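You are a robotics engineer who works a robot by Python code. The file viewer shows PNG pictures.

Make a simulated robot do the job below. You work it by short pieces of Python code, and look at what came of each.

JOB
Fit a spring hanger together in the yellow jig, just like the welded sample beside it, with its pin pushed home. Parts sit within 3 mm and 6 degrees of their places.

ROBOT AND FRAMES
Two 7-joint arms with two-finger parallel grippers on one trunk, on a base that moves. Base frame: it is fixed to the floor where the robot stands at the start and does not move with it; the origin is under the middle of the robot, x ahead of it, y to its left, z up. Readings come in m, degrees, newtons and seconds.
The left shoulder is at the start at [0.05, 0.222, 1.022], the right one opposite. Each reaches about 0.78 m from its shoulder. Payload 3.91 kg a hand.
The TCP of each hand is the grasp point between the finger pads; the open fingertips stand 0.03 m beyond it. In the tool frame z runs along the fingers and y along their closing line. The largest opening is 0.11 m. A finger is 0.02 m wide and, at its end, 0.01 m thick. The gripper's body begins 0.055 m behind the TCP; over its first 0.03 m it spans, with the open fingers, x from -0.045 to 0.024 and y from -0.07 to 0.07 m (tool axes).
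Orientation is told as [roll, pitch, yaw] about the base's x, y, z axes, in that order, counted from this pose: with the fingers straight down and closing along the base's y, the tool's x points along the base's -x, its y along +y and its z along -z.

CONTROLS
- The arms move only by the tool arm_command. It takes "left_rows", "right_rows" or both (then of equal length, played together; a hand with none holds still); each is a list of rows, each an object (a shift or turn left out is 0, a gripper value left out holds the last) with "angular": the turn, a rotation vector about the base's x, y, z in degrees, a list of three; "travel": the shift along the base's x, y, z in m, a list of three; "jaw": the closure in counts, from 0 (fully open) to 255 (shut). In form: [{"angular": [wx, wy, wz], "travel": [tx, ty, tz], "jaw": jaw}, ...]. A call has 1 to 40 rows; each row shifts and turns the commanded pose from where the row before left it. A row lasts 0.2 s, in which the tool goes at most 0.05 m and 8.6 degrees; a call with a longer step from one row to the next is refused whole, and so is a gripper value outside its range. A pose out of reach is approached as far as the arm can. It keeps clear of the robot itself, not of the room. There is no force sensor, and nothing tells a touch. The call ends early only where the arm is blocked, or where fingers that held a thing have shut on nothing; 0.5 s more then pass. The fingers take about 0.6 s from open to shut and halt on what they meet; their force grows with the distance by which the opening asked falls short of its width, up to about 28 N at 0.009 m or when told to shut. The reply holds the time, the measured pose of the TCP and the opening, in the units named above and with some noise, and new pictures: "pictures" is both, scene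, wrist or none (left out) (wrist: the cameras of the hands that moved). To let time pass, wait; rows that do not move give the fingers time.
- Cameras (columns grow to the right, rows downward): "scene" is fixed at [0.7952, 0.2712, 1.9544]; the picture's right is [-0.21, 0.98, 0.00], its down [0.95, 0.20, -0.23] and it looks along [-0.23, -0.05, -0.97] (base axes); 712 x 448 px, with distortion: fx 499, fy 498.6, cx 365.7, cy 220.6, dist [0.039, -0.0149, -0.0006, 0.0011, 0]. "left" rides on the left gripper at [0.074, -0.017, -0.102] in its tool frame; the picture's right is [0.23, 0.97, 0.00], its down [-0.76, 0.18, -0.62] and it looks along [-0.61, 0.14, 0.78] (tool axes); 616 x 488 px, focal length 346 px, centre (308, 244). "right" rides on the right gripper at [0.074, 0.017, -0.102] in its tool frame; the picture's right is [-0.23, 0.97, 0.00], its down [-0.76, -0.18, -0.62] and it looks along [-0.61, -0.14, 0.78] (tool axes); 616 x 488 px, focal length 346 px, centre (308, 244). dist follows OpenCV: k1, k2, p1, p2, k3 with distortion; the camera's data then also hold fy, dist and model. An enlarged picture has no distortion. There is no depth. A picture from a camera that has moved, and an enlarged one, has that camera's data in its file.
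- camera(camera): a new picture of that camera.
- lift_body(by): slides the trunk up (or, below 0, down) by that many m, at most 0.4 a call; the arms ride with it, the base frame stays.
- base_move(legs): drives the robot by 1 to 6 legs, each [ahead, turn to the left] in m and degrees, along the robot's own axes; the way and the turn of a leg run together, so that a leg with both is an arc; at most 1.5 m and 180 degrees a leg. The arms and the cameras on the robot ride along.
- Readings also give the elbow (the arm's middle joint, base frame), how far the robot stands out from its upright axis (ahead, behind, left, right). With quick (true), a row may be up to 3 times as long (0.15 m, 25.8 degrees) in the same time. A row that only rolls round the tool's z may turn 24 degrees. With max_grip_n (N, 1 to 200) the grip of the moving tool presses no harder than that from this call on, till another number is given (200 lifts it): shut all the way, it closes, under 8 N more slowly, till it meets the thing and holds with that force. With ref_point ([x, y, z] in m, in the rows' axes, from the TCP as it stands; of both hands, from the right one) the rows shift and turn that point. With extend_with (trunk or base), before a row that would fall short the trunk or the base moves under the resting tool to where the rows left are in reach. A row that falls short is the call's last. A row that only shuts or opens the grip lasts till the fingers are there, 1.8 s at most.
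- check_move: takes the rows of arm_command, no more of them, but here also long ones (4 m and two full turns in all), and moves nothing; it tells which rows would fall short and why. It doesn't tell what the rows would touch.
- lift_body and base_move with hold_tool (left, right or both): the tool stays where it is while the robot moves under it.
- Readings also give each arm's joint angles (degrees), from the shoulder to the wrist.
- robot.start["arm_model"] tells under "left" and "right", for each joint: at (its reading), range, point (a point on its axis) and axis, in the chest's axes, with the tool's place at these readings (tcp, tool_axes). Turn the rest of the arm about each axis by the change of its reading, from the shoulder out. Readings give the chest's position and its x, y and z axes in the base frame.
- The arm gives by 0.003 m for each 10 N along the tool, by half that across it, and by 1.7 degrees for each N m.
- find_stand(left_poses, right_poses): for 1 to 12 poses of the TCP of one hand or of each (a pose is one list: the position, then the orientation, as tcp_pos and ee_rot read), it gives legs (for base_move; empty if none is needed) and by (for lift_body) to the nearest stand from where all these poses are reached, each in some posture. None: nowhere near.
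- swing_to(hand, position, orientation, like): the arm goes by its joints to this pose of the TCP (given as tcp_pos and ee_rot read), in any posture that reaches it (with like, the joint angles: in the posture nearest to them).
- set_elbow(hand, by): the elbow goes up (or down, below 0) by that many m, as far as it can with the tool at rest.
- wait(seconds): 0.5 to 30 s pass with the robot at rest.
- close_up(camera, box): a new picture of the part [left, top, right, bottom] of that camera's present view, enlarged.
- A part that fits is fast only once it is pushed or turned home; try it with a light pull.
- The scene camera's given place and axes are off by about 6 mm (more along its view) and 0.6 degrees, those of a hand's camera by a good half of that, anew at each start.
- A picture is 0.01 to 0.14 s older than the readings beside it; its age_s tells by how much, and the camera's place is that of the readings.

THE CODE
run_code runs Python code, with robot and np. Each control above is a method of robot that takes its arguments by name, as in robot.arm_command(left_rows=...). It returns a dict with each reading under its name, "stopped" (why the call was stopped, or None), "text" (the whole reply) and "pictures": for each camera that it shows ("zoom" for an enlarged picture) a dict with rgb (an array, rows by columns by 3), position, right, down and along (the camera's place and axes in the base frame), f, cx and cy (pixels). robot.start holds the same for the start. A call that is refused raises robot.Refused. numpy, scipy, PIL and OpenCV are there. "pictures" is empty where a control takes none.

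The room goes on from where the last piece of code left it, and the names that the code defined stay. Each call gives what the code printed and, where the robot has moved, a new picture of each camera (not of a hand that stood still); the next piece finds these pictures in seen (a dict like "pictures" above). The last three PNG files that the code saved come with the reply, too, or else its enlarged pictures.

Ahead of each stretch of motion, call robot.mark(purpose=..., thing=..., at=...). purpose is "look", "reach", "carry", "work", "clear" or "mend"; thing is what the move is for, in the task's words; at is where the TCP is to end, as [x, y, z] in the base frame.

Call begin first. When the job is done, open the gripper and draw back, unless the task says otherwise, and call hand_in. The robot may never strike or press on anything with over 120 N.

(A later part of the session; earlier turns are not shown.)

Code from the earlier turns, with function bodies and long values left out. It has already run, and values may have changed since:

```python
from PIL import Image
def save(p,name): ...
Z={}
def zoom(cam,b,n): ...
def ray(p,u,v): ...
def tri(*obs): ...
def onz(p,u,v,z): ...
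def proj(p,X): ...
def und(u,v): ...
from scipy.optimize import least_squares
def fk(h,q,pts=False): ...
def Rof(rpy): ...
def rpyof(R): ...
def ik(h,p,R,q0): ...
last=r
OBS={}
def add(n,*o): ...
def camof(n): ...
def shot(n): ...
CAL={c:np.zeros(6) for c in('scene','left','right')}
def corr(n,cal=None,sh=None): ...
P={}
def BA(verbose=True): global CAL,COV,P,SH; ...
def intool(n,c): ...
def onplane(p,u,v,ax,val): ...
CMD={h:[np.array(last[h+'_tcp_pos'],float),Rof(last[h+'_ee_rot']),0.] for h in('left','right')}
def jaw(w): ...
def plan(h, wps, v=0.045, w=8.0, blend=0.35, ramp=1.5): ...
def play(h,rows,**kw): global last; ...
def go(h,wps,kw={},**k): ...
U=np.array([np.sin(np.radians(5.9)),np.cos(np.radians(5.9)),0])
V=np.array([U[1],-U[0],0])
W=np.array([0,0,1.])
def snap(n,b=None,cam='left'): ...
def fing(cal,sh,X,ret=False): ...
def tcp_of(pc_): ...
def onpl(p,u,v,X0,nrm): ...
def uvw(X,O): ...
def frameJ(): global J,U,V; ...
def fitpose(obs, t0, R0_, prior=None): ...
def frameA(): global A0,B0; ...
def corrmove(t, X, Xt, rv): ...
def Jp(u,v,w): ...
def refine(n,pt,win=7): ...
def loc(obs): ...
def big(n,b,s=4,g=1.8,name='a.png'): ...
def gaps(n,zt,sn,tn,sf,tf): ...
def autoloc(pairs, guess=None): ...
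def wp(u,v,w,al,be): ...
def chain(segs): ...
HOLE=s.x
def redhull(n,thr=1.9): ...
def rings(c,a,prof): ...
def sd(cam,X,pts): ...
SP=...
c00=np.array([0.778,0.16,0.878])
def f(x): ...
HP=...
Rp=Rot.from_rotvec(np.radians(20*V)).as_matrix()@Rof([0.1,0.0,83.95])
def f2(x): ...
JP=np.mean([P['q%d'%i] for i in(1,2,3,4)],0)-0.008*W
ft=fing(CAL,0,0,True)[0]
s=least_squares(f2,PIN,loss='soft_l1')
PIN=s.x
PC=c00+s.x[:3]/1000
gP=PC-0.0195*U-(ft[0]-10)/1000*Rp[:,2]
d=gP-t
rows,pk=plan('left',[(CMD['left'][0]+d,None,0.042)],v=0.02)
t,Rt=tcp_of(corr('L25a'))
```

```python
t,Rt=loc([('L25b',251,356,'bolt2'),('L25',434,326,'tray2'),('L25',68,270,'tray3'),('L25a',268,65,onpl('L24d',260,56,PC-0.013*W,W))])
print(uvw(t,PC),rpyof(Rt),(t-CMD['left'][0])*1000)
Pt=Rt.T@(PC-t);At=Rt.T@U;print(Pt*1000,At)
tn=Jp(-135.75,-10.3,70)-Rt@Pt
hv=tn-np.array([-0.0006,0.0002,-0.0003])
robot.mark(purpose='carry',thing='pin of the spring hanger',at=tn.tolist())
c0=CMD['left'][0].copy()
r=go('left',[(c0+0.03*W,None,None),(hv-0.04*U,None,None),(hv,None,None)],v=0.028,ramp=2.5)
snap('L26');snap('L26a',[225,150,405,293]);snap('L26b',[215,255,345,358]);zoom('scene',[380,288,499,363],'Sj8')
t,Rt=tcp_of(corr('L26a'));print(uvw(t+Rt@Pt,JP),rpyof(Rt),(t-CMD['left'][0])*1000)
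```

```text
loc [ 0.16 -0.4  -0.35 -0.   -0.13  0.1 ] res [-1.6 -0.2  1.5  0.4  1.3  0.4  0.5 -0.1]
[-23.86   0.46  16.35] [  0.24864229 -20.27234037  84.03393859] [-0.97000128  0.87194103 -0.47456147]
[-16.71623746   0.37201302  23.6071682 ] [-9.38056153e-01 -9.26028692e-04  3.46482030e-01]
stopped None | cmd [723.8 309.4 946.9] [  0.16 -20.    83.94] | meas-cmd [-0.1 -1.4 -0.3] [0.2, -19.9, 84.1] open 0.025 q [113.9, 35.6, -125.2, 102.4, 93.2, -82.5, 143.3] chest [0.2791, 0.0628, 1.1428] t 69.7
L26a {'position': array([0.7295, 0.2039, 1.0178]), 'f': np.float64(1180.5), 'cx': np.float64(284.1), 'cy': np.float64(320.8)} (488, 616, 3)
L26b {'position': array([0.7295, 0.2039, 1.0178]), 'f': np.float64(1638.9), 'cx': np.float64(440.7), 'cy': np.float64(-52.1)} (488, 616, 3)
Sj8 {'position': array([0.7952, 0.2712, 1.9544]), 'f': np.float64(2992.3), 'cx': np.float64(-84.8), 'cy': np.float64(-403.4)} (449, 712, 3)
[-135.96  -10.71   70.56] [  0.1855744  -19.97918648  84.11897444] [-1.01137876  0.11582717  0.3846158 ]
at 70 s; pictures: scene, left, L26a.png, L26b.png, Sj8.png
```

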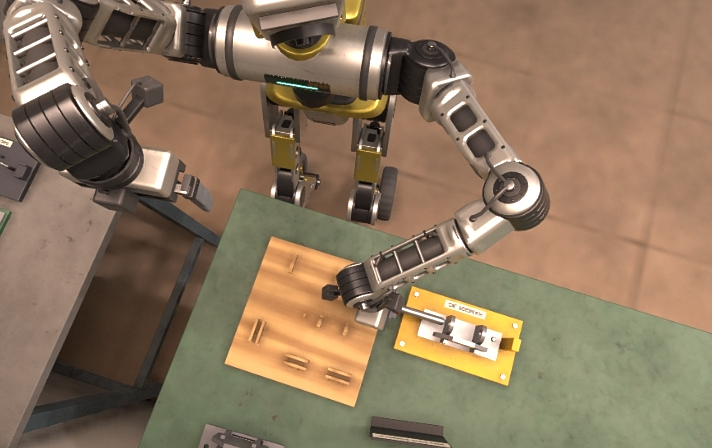

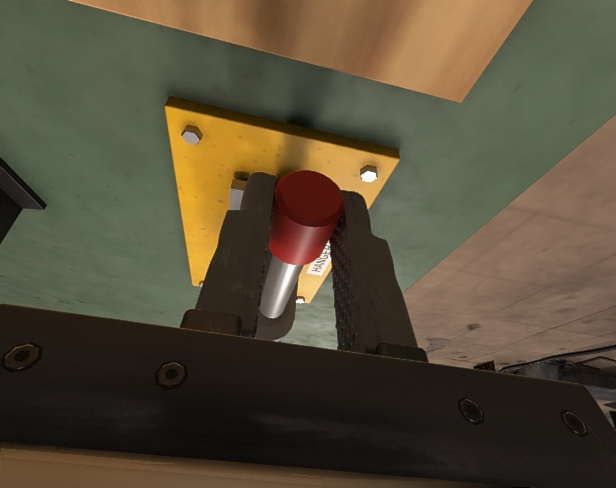

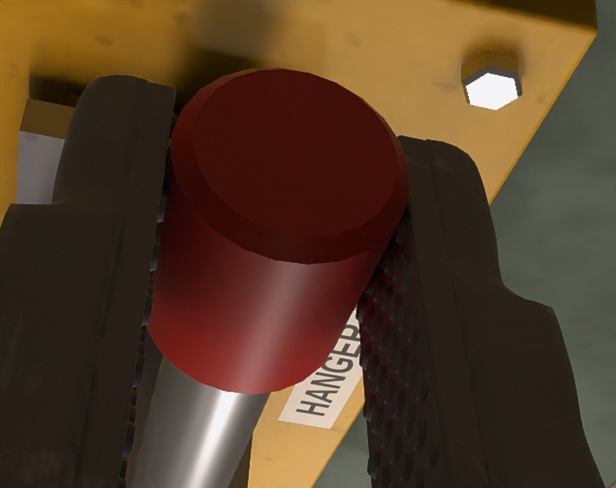

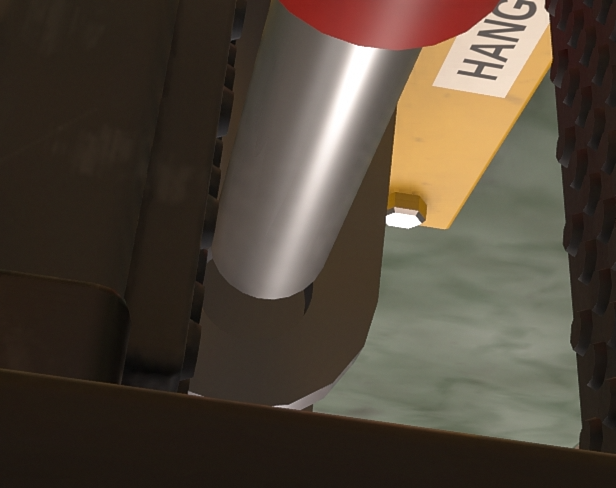

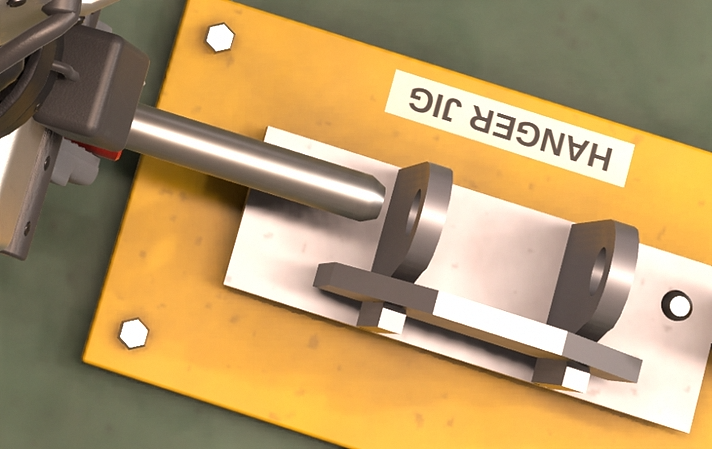

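```python
snap('L26c',[150,85,280,188]);big('L26b',[170,220,420,420],3,2.5)
```

```text
L26c {'position': array([0.7295, 0.2039, 1.0178]), 'f': np.float64(1638.9), 'cx': np.float64(748.6), 'cy': np.float64(753.3)} (488, 616, 3)
at 70 s; pictures: L26c.png, a.png
```

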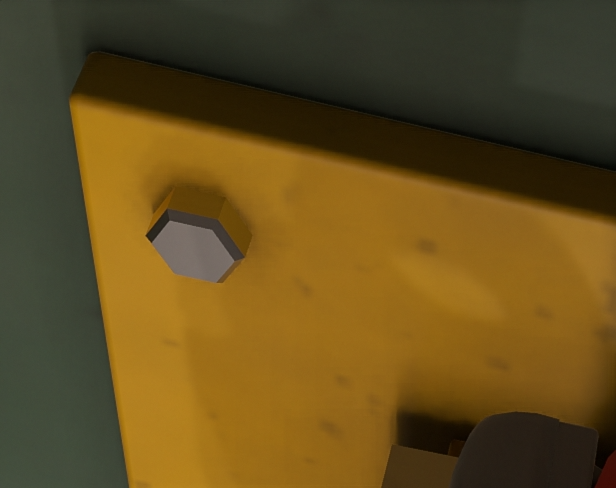

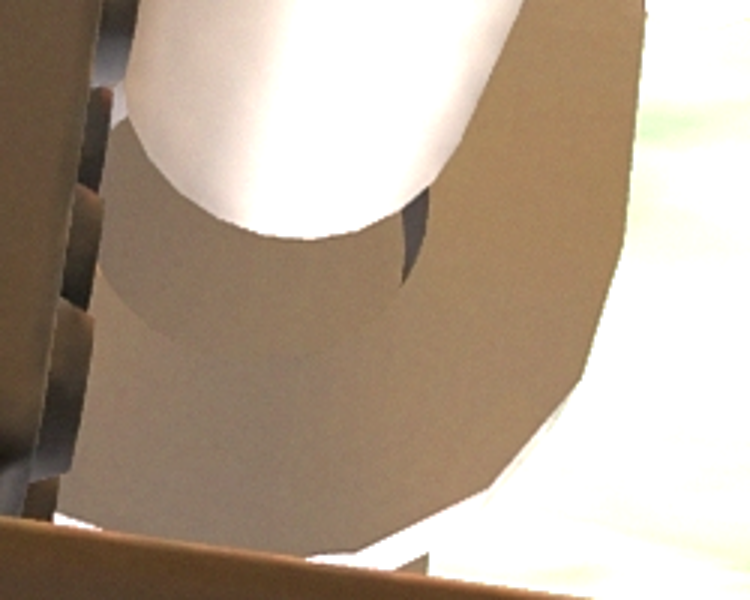

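```python
t,Rt=loc([('L26c',193.5,252,'bolt2'),('L26a',492,91,'bolt1'),('L26a',19,130,'q4'),('L26b',432.5,86,'lab3'),('L26b',505,98,'lab4'),('L26b',404,221,'bolt4')])
print('shoulder',uvw(t+Rt@Pt,JP),'tip',uvw(t+Rt@(Pt+0.0895*At),JP),rpyof(Rt),(t-CMD['left'][0])*1000)
pts=np.array([uvw(onpl('L26b',170+u/3-.5,220+v/3-.5,Jp(-36.25,0,0),U),JP)[1:] for u,v in((429,200),(422,250),(402,288),(260,358),(170,335),(105,275))]);print('rim radius',np.linalg.norm(pts-HOLE[:2],axis=1).round(2))
HP={'L26a':np.array([(275,68),(205,86),(173,130),(345,85),(398,138),(409,190),(150,338),(185,375),(250,393),(310,377),(336,348)])}
SP={'L26b':np.array([(262,28),(237,135),(212,248),(222,278),(270,299.5),(312,283),(326,262),(368,165),(410,65)]),'Sj8':np.array([(160,110.5),(260,140),(360,170.5),(385,187),(378,214),(350,218),(250,188),(150,158)])}
CC={n:corr(n) for n in list(HP)+list(SP)};c00=t+Rt@Pt
PD=np.array([12.93,32.9,7.98,89.8,7.5,4.6])
s=least_squares(lambda x:f(np.r_[x,PD]),np.zeros(5),loss='soft_l1');print(s.x.round(2),s.fun.round(1))
c=c00+s.x[:3]/1000;a=U+s.x[3]*V/57.3+s.x[4]*W/57.3;print('shoulder',uvw(c,JP),'tip',uvw(c+0.0895*a,JP))
```

```text
loc [-0.8  -0.89  0.04  0.03 -0.03  0.04] res [-0.1 -0.4 -0.7  0.1  0.4  0.   0.4  0.7  0.5  0.7 -0.6 -1.2]
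shoulder [-136.24   -9.7    69.77] tip [-46.74  -9.73  69.26] [  0.19795715 -19.94433704  84.07105358] [-0.05355994 -0.25413362 -0.39291766]
rim radius [8.17 8.23 8.16 7.97 8.08 8.33]
[ 0.37  0.46 -0.01 -0.45  0.1 ] [-1.3 -0.7  0.   1.2  0.1  0.2  0.3 -0.1 -2.1  0.6  2.5  2.3 -0.7 -1.3
  1.5  0.  -0.2  0.  -1.3 -3.9 -0.9  0.6  1.1  0.6 -4.4 -0.7  0.4  1.5]
shoulder [-135.74   -9.38   69.76] tip [-46.24 -10.09  69.91]
at 70 s; pictures: none, as the robot has not moved
```

```python
robot.mark(purpose='work',thing='pin of the spring hanger',at=(Jp(-36.3,-10.3,70)-Rt@Pt).tolist())
c0=CMD['left'][0].copy()-0.0005*V+0.0003*W
r=go('left',[(c0+0.006*U,None,None),(c0+0.021*U,None,None)],v=0.007,ramp=1)
lag=(CMD['left'][0]-r['left_tcp_pos'])@U;print(lag)
if lag<0.0028: r=go('left',[(c0+0.071*U,None,None)],v=0.01,ramp=1)
snap('L27');snap('L27a',[225,150,405,293]);snap('L27c',[130,0,450,253]);zoom('scene',[402,298,521,373],'Sj9')
t,Rt=tcp_of(corr('L27a'));print(uvw(t+Rt@Pt,JP),uvw(t+Rt@(Pt+0.0895*At),JP),rpyof(Rt),(t-CMD['left'][0])*1000)
```

```text
stopped None | cmd [725.4 330.3 947.2] [  0.16 -20.    83.94] | meas-cmd [-0.7 -1.1  0.1] [0.2, -19.9, 84.0] open 0.025 q [114.4, 38.7, -125.9, 102.5, 91.9, -82.4, 140.6] chest [0.2791, 0.0628, 1.1428] t 70.9
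0.0012191791967760739
stopped None | cmd [730.6 380.1 947.2] [  0.16 -20.    83.94] | meas-cmd [ 0.5  0.1 -2. ] [0.2, -19.9, 84.1] open 0.025 q [112.7, 46.6, -123.9, 101.0, 87.5, -84.3, 133.3] chest [0.279, 0.0629, 1.1427] t 72.5
L27a {'position': array([0.738 , 0.2738, 1.0171]), 'f': np.float64(1180.5), 'cx': np.float64(284.1), 'cy': np.float64(320.8)} (488, 616, 3)
L27c {'position': array([0.738 , 0.2738, 1.0171]), 'f': np.float64(665.9), 'cx': np.float64(342.6), 'cy': np.float64(469.7)} (488, 616, 3)
Sj9 {'position': array([0.7952, 0.2712, 1.9544]), 'f': np.float64(2989.0), 'cx': np.float64(-215.1), 'cy': np.float64(-461.9)} (449, 712, 3)
[-65.52  -9.43  69.91] [23.98 -9.58 69.5 ] [  0.10006068 -20.01113647  84.18163297] [ 0.68780377 -0.63043131 -0.58164597]
at 72 s; pictures: scene, left, L27a.png, L27c.png, Sj9.png
```

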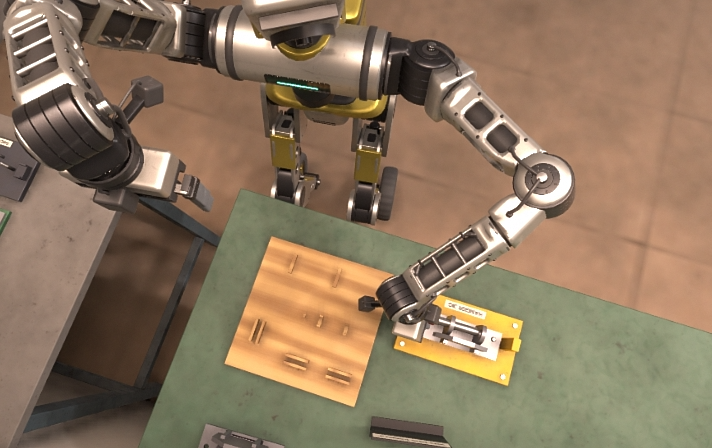

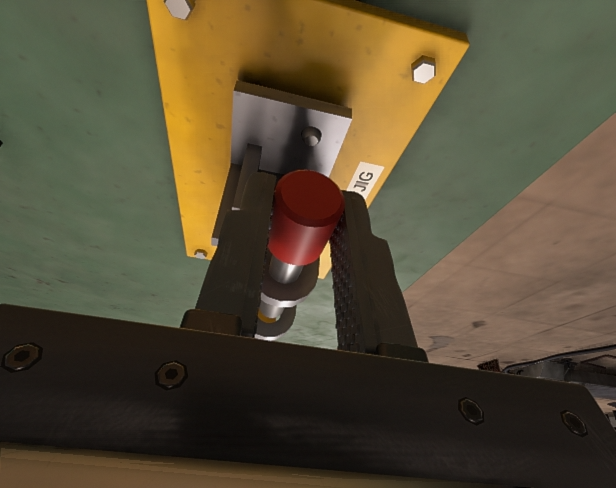

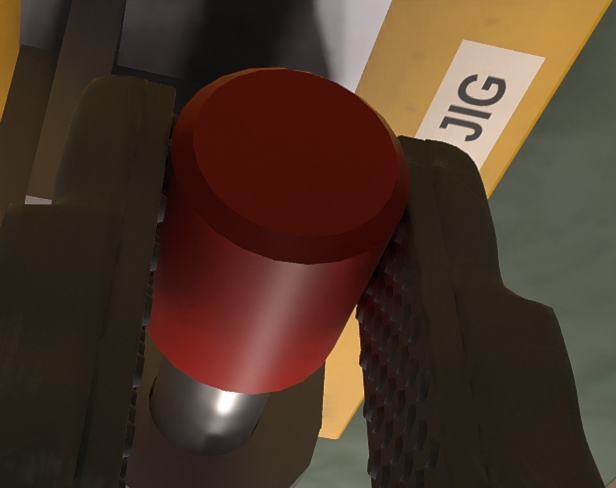

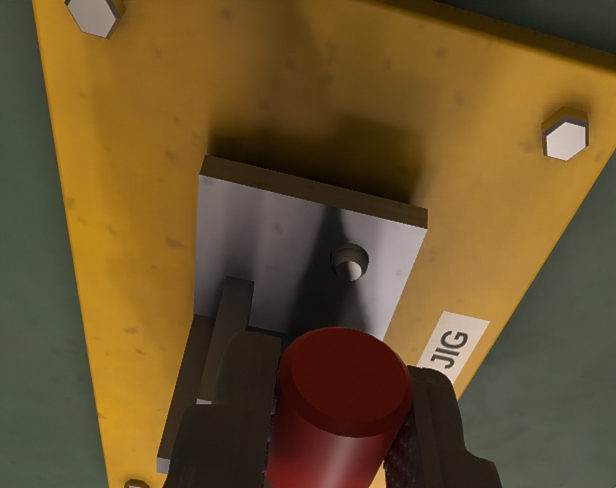

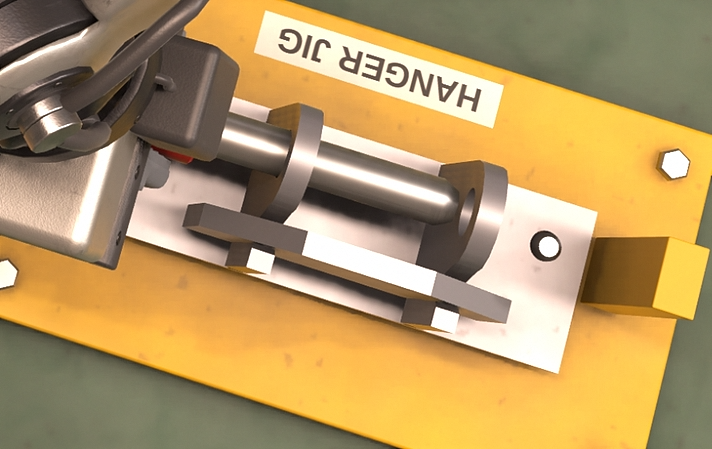

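```python
t,Rt=loc([('L27c',199,174,'q4'),('L27c',427.5,229,'q1'),('L27a',463.5,39.5,'lab2'),('L27a',545.5,57.5,'lab1'),('L27c',566.5,141,'bolt1')])
sh=uvw(t+Rt@Pt,JP);print(sh,uvw(t+Rt@(Pt+0.0895*At),JP))
rem=(-36.25-sh[0]-0.3)/1000;print(rem)
c0=CMD['left'][0].copy()+np.clip((-10.2-sh[1]),-.6,.6)/1000*V+np.clip((70-sh[2]),-.6,.6)/1000*W
r=go('left',[(c0+0.014*U,None,None)],v=0.006,ramp=1)
lag=(CMD['left'][0]-r['left_tcp_pos'])@U;print(lag)
if lag<0.0028: r=go('left',[(c0+(rem+0.0012)*U,None,None)],v=0.005,ramp=1)
snap('L28');snap('L28a',[225,150,405,293]);snap('L28c',[200,0,450,198]);zoom('scene',[402,298,521,373],'Sj10')
t,Rt=tcp_of(corr('L28a'));print(uvw(t+Rt@Pt,JP),uvw(t+Rt@(Pt+0.0895*At),JP),rpyof(Rt),(t-CMD['left'][0])*1000)
```

```text
loc [ 0.87  0.46  0.22 -0.05  0.01  0.05] res [ 0.4 -0.7  0.3 -0.1  0.3  0.2 -0.2  0.6 -0.5 -0.2]
[-65.23 -10.45  70.22] [ 24.27 -10.59  69.88]
0.028680000000000004
stopped None | cmd [732.3 394.  947. ] [  0.16 -20.    83.94] | meas-cmd [ 0.2 -0.7 -0.7] [0.2, -20.0, 84.1] open 0.025 q [112.7, 48.3, -124.2, 100.3, 86.7, -84.1, 131.1] chest [0.2791, 0.0628, 1.1427] t 73.7
0.0006562844738524212
stopped None | cmd [733.9 409.8 947. ] [  0.16 -20.    83.94] | meas-cmd [-0.8 -1.3 -1.1] [0.1, -20.0, 84.0] open 0.025 q [111.1, 51.0, -121.9, 99.6, 84.8, -85.4, 128.6] chest [0.2792, 0.0626, 1.1424] t 75.0
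L28a {'position': array([0.7396, 0.3028, 1.0174]), 'f': np.float64(1180.5), 'cx': np.float64(284.1), 'cy': np.float64(320.8)} (488, 616, 3)
L28c {'position': array([0.7396, 0.3028, 1.0174]), 'f': np.float64(852.3), 'cx': np.float64(266.1), 'cy': np.float64(601.2)} (488, 616, 3)
Sj10 {'position': array([0.7952, 0.2712, 1.9544]), 'f': np.float64(2989.0), 'cx': np.float64(-215.1), 'cy': np.float64(-461.9)} (449, 712, 3)
[-36.63 -10.53  69.97] [ 52.87 -10.45  69.39] [  0.12255416 -19.90209459  84.02238312] [-0.80977129 -1.43807303 -0.25383446]
at 75 s; pictures: scene, left, L28a.png, L28c.png, Sj10.png
```

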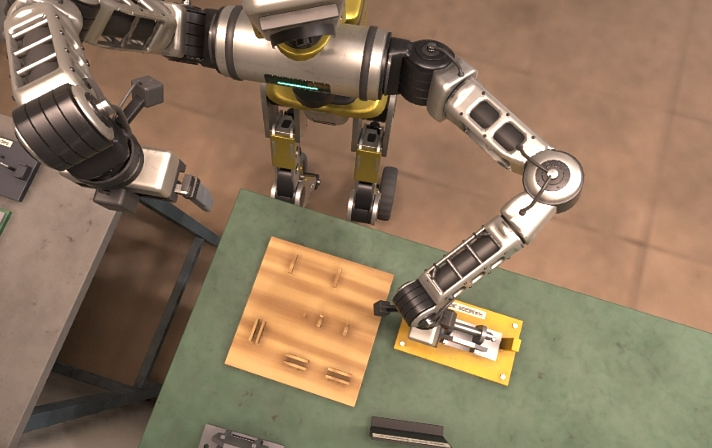

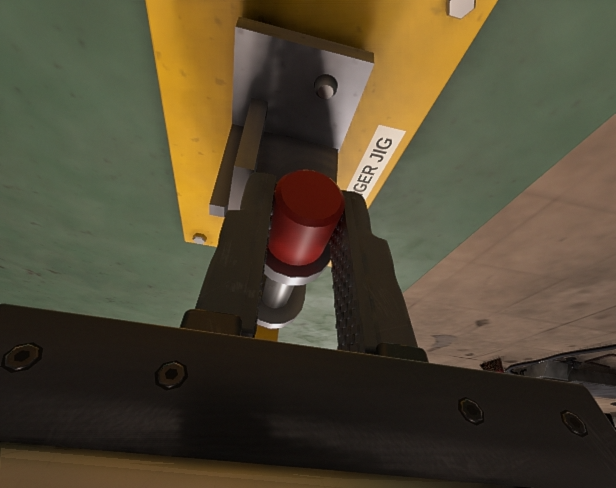

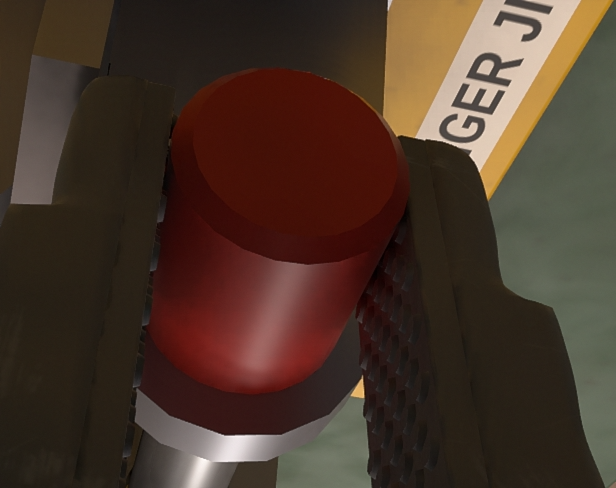

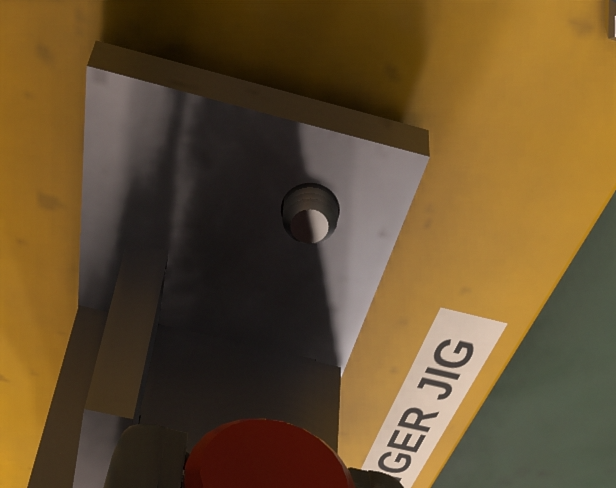

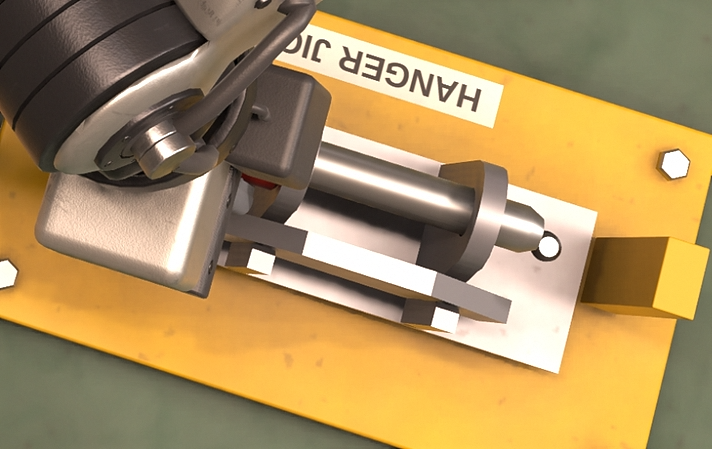

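```python
t,Rt=loc([('L28c',87,66,'q4'),('L28c',429.5,156.5,'q1'),('L28c',440.5,308,'lab2'),('L28c',507,323.5,'lab1')])
print(uvw(t+Rt@Pt,JP),uvw(t+Rt@(Pt+0.0895*At),JP),uvw(t,CMD['left'][0]))
print('tip',uvw(onpl('Sj10',542.5,232,Jp(0,0,70),W),JP),'before',uvw(onpl('Sj8',381.5,200.5,Jp(0,0,70),W),JP),'tray',uvw(onpl('Spin',511,282,PC,W),PC))
su=P['sc2']-P['sc1'];su/=np.linalg.norm(su);sv=np.array([su[1],-su[0],0]);S0=(P['sc1']+P['sc2'])/2+0.029*sv-0.008*W
print('sample tip',(np.array([-su,-sv,W])@(onpl('Rsamp',178.5,352,S0+0.07*W,W)-S0)*1000).round(1))
big('Sj10',[200,140,360,280],5,1.5);big('Sj10',[430,150,590,290],5,1.0,'b.png')
d=np.abs(Z['Sj10']['rgb'].astype(float)-Z['Sj7']['rgb']);Image.fromarray(np.clip(d*2,0,255).astype(np.uint8)).save('c.png')
```

```text
loc [ 0.1   0.12  0.61 -0.03 -0.05  0.06] res [ 0.4 -0.6 -0.   0.4 -0.   0.  -0.6  0.4]
[-36.02 -10.62  69.81] [ 53.48 -10.42  69.27] [-0.92 -0.76 -0.43]
tip [ 53.44 -11.87  70.  ] before [-47.54 -11.02  70.  ] tray [88.24 -0.48  0.  ]
sample tip [51.9 -9.7 70. ]
at 75 s; pictures: a.png, b.png, c.png
```

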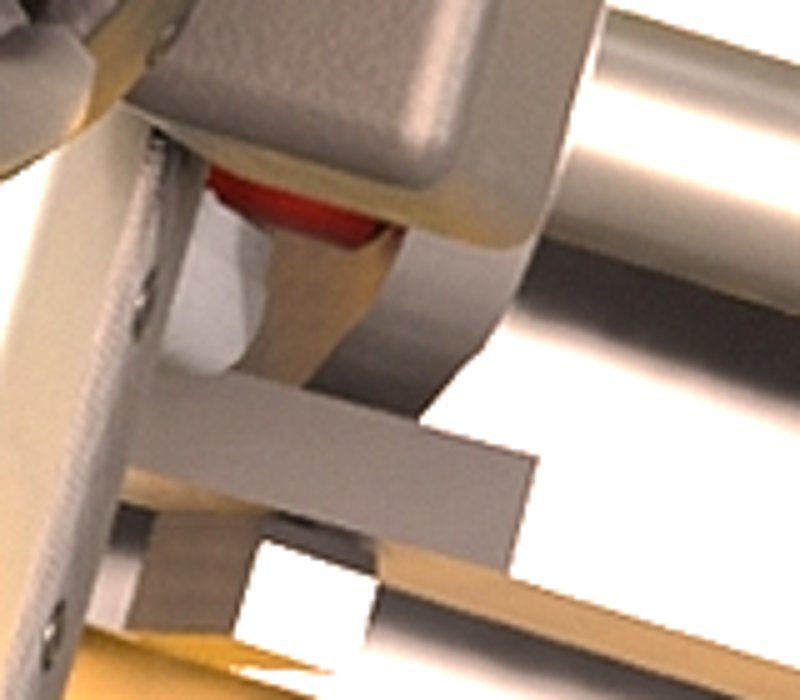

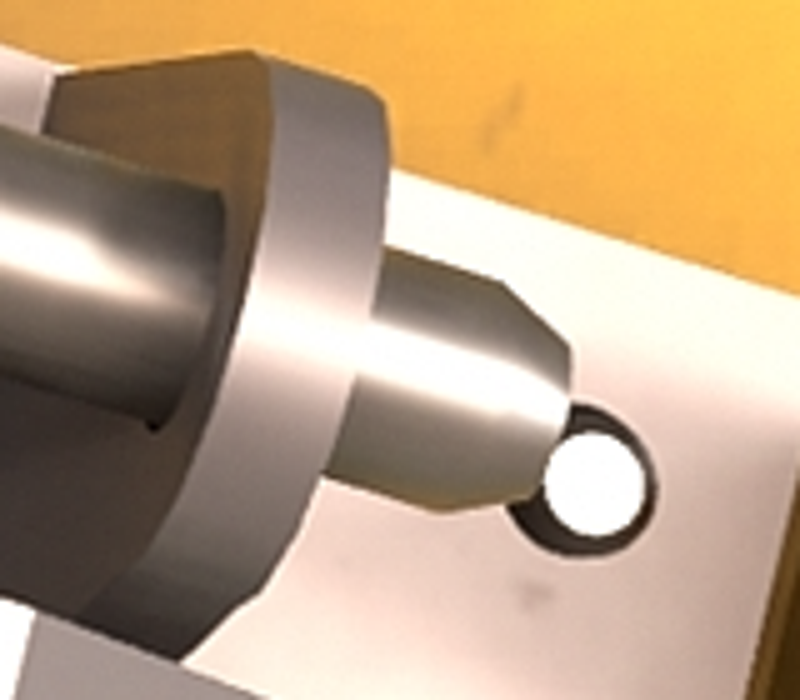

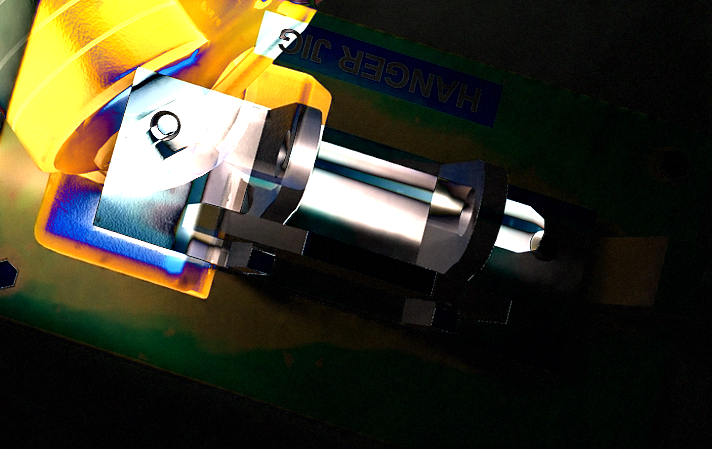

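```python
c0=CMD['left'][0].copy();end=c0-0.07*U+0.085*W
robot.mark(purpose='clear',thing='pin of the spring hanger',at=end.tolist())
play('left',[dict(travel=(-0.0006*U).tolist(),jaw=int(jaw(0.033))),dict(),dict()])
assert last['left_opening']>0.03
r=go('left',[(c0-0.03*Rp[:,2],None,None),(end,None,0.09)],v=0.025,ramp=2)
snap('L29');snap('L29a',[190,130,440,328]);zoom('scene',[402,298,521,373],'Sj11')
```

```text
stopped None | cmd [733.9 409.2 947. ] [  0.16 -20.    83.94] | meas-cmd [-0.6  0.  -1.3] [0.1, -20.0, 84.0] open 0.0332 q [111.1, 51.0, -121.9, 99.6, 84.8, -85.4, 128.6] chest [0.279, 0.0627, 1.1424] t 75.7
stopped None | cmd [ 726.7  340.1 1032. ] [  0.16 -20.    83.94] | meas-cmd [-1.1 -1.1 -1.1] [-0.1, -19.9, 83.9] open 0.0904 q [118.5, 43.2, -115.2, 101.4, 95.0, -95.7, 134.7] chest [0.2784, 0.0639, 1.1435] t 77.4
L29a {'position': array([0.731 , 0.2337, 1.1026]), 'f': np.float64(852.3), 'cx': np.float64(290.8), 'cy': np.float64(281.0)} (488, 616, 3)
Sj11 {'position': array([0.7952, 0.2712, 1.9544]), 'f': np.float64(2989.0), 'cx': np.float64(-215.1), 'cy': np.float64(-461.9)} (449, 712, 3)
at 77 s; pictures: scene, left, L29a.png, Sj11.png
```

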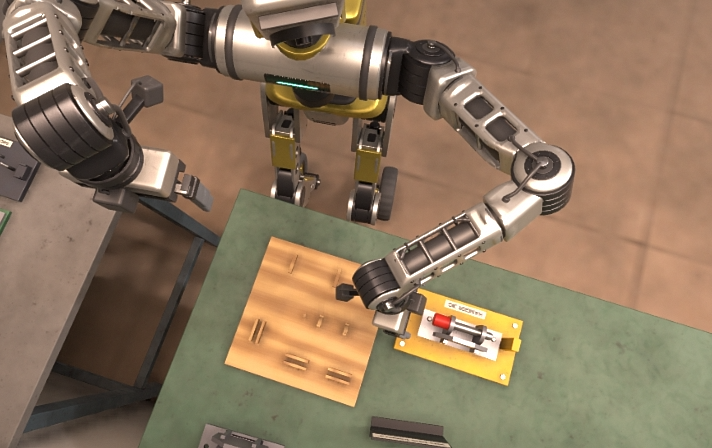

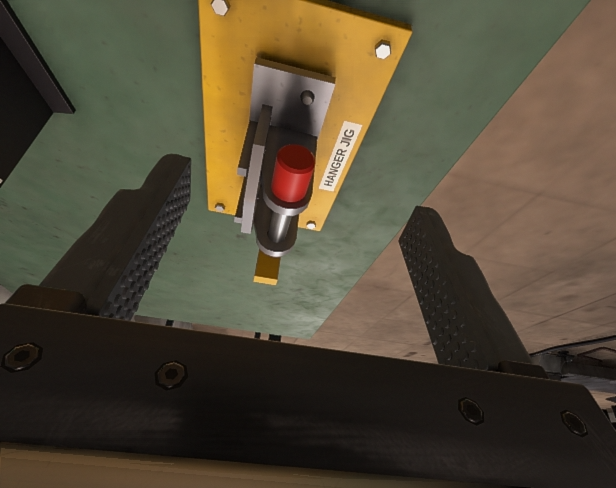

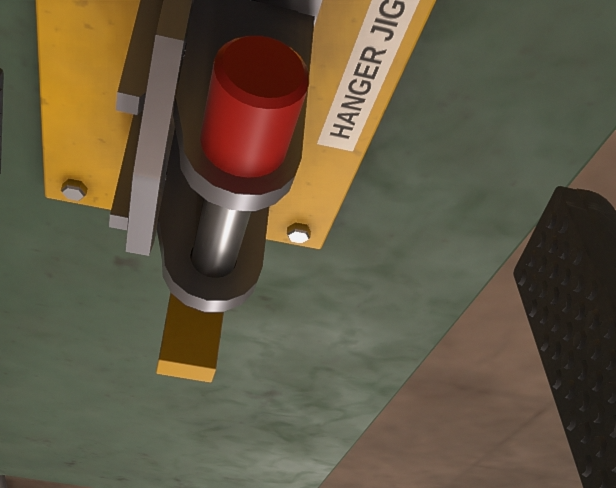

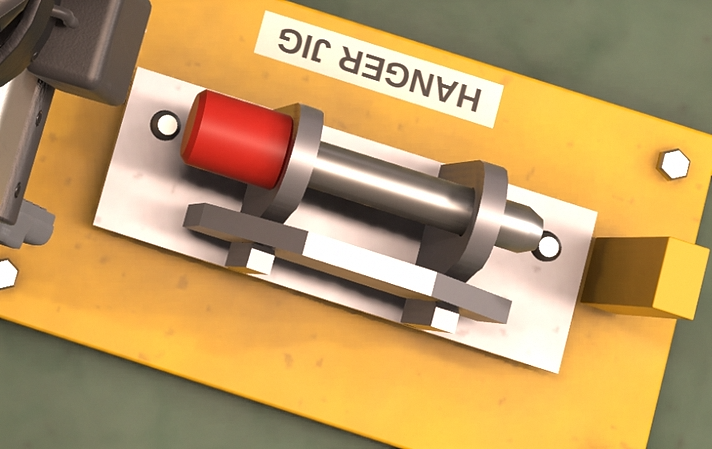

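```python
snap('L29b',[215,50,395,193])
q=[(k,refine('L29b',proj(corr('L29b'),P[k]),9)) for k in('q1','q4','lab1','lab2')];print(q)
t,Rt=loc([('L29b',*p,k) for k,p in q]+[('L29a',317.5,145,'lab3'),('L29a',353,151.5,'lab4')])
Sf=lambda X:(np.array([-su,-sv,W])@(X-S0)*1000).round(1)
for n,a,b in(('cross plate top corner',(137,143),(302,252)),('cross plate shoulder',(156,35),(183,227)),('near horn',(118,93),(246,267)),('far horn',(109,226),(455,333))):
    X,e_=tri((corr('L29a'),*a),(corr('Sj11'),*b));print(n,uvw(X,JP),e_)
print('sample horn',Sf(P['sh1']),'sample cross plate top',Sf(P['sb1']))
print('tip',uvw(onpl('Sj11',542,232,Jp(0,0,70),W),JP),'sample tip',Sf(onpl('Rsamp',178.5,352,S0+0.07*W,W)))
```

```text
L29b {'position': array([0.731 , 0.2337, 1.1026]), 'f': np.float64(1180.5), 'cx': np.float64(318.2), 'cy': np.float64(662.0)} (488, 616, 3)
[('q1', array([410.69083, 116.50072], dtype=float32)), ('q4', array([134.01831,  46.44988], dtype=float32)), ('lab1', array([503.57788, 256.3758 ], dtype=float32)), ('lab2', array([442.03378, 241.62486], dtype=float32))]
loc [-0.27  0.22  1.72 -0.01 -0.06  0.02] res [ 0.2  0.1  0.7  0.  -0.9  0.2 -0.1  0.4 -0.3 -1.   0.1 -0.2]
cross plate top corner [-20.91  19.81  65.06] [1.3 1.3]
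cross plate shoulder [-59.8   20.94  57.46] [1.5 1.5]
near horn [-36.59  28.58  60.46] [0.2 0.2]
far horn [35.99 28.48 59.66] [0.2 0.2]
sample horn [35.8 29.1 60.3] sample cross plate top [21.9 20.4 78.5]
tip [ 53.29 -11.82  70.  ] sample tip [51.9 -9.7 70. ]
at 77 s; pictures: L29b.png
```

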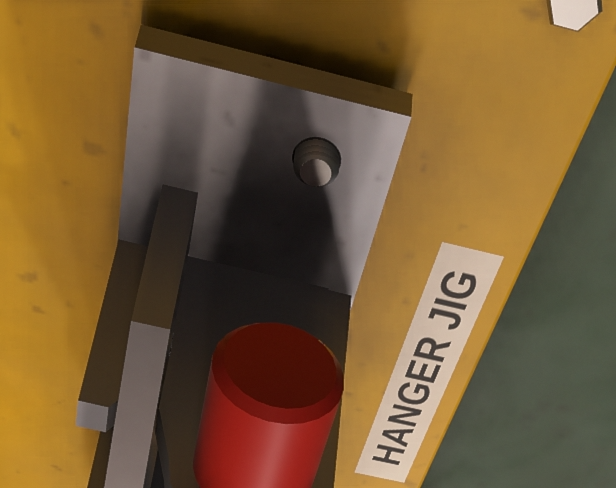

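```python
for n,pic,a,b in(('bottom corner','L29b',(163,185),(183,227)),('shoulder','L29b',(131,321),(198,226)),('far top corner','L29a',(125,252),(431,295))):
    X,e_=tri((corr(pic),*a),(corr('Sj11'),*b));print(n,uvw(X,JP),e_)
```

```text
bottom corner [-54.07  20.04   8.06] [0.1 0.1]
shoulder [-54.65  20.2   52.36] [0.1 0.1]
far top corner [21.32 19.85 78.46] [0.3 0.3]
at 77 s; pictures: none, as the robot has not moved
```

Request:
hand_in()

```text
Handed in.
```

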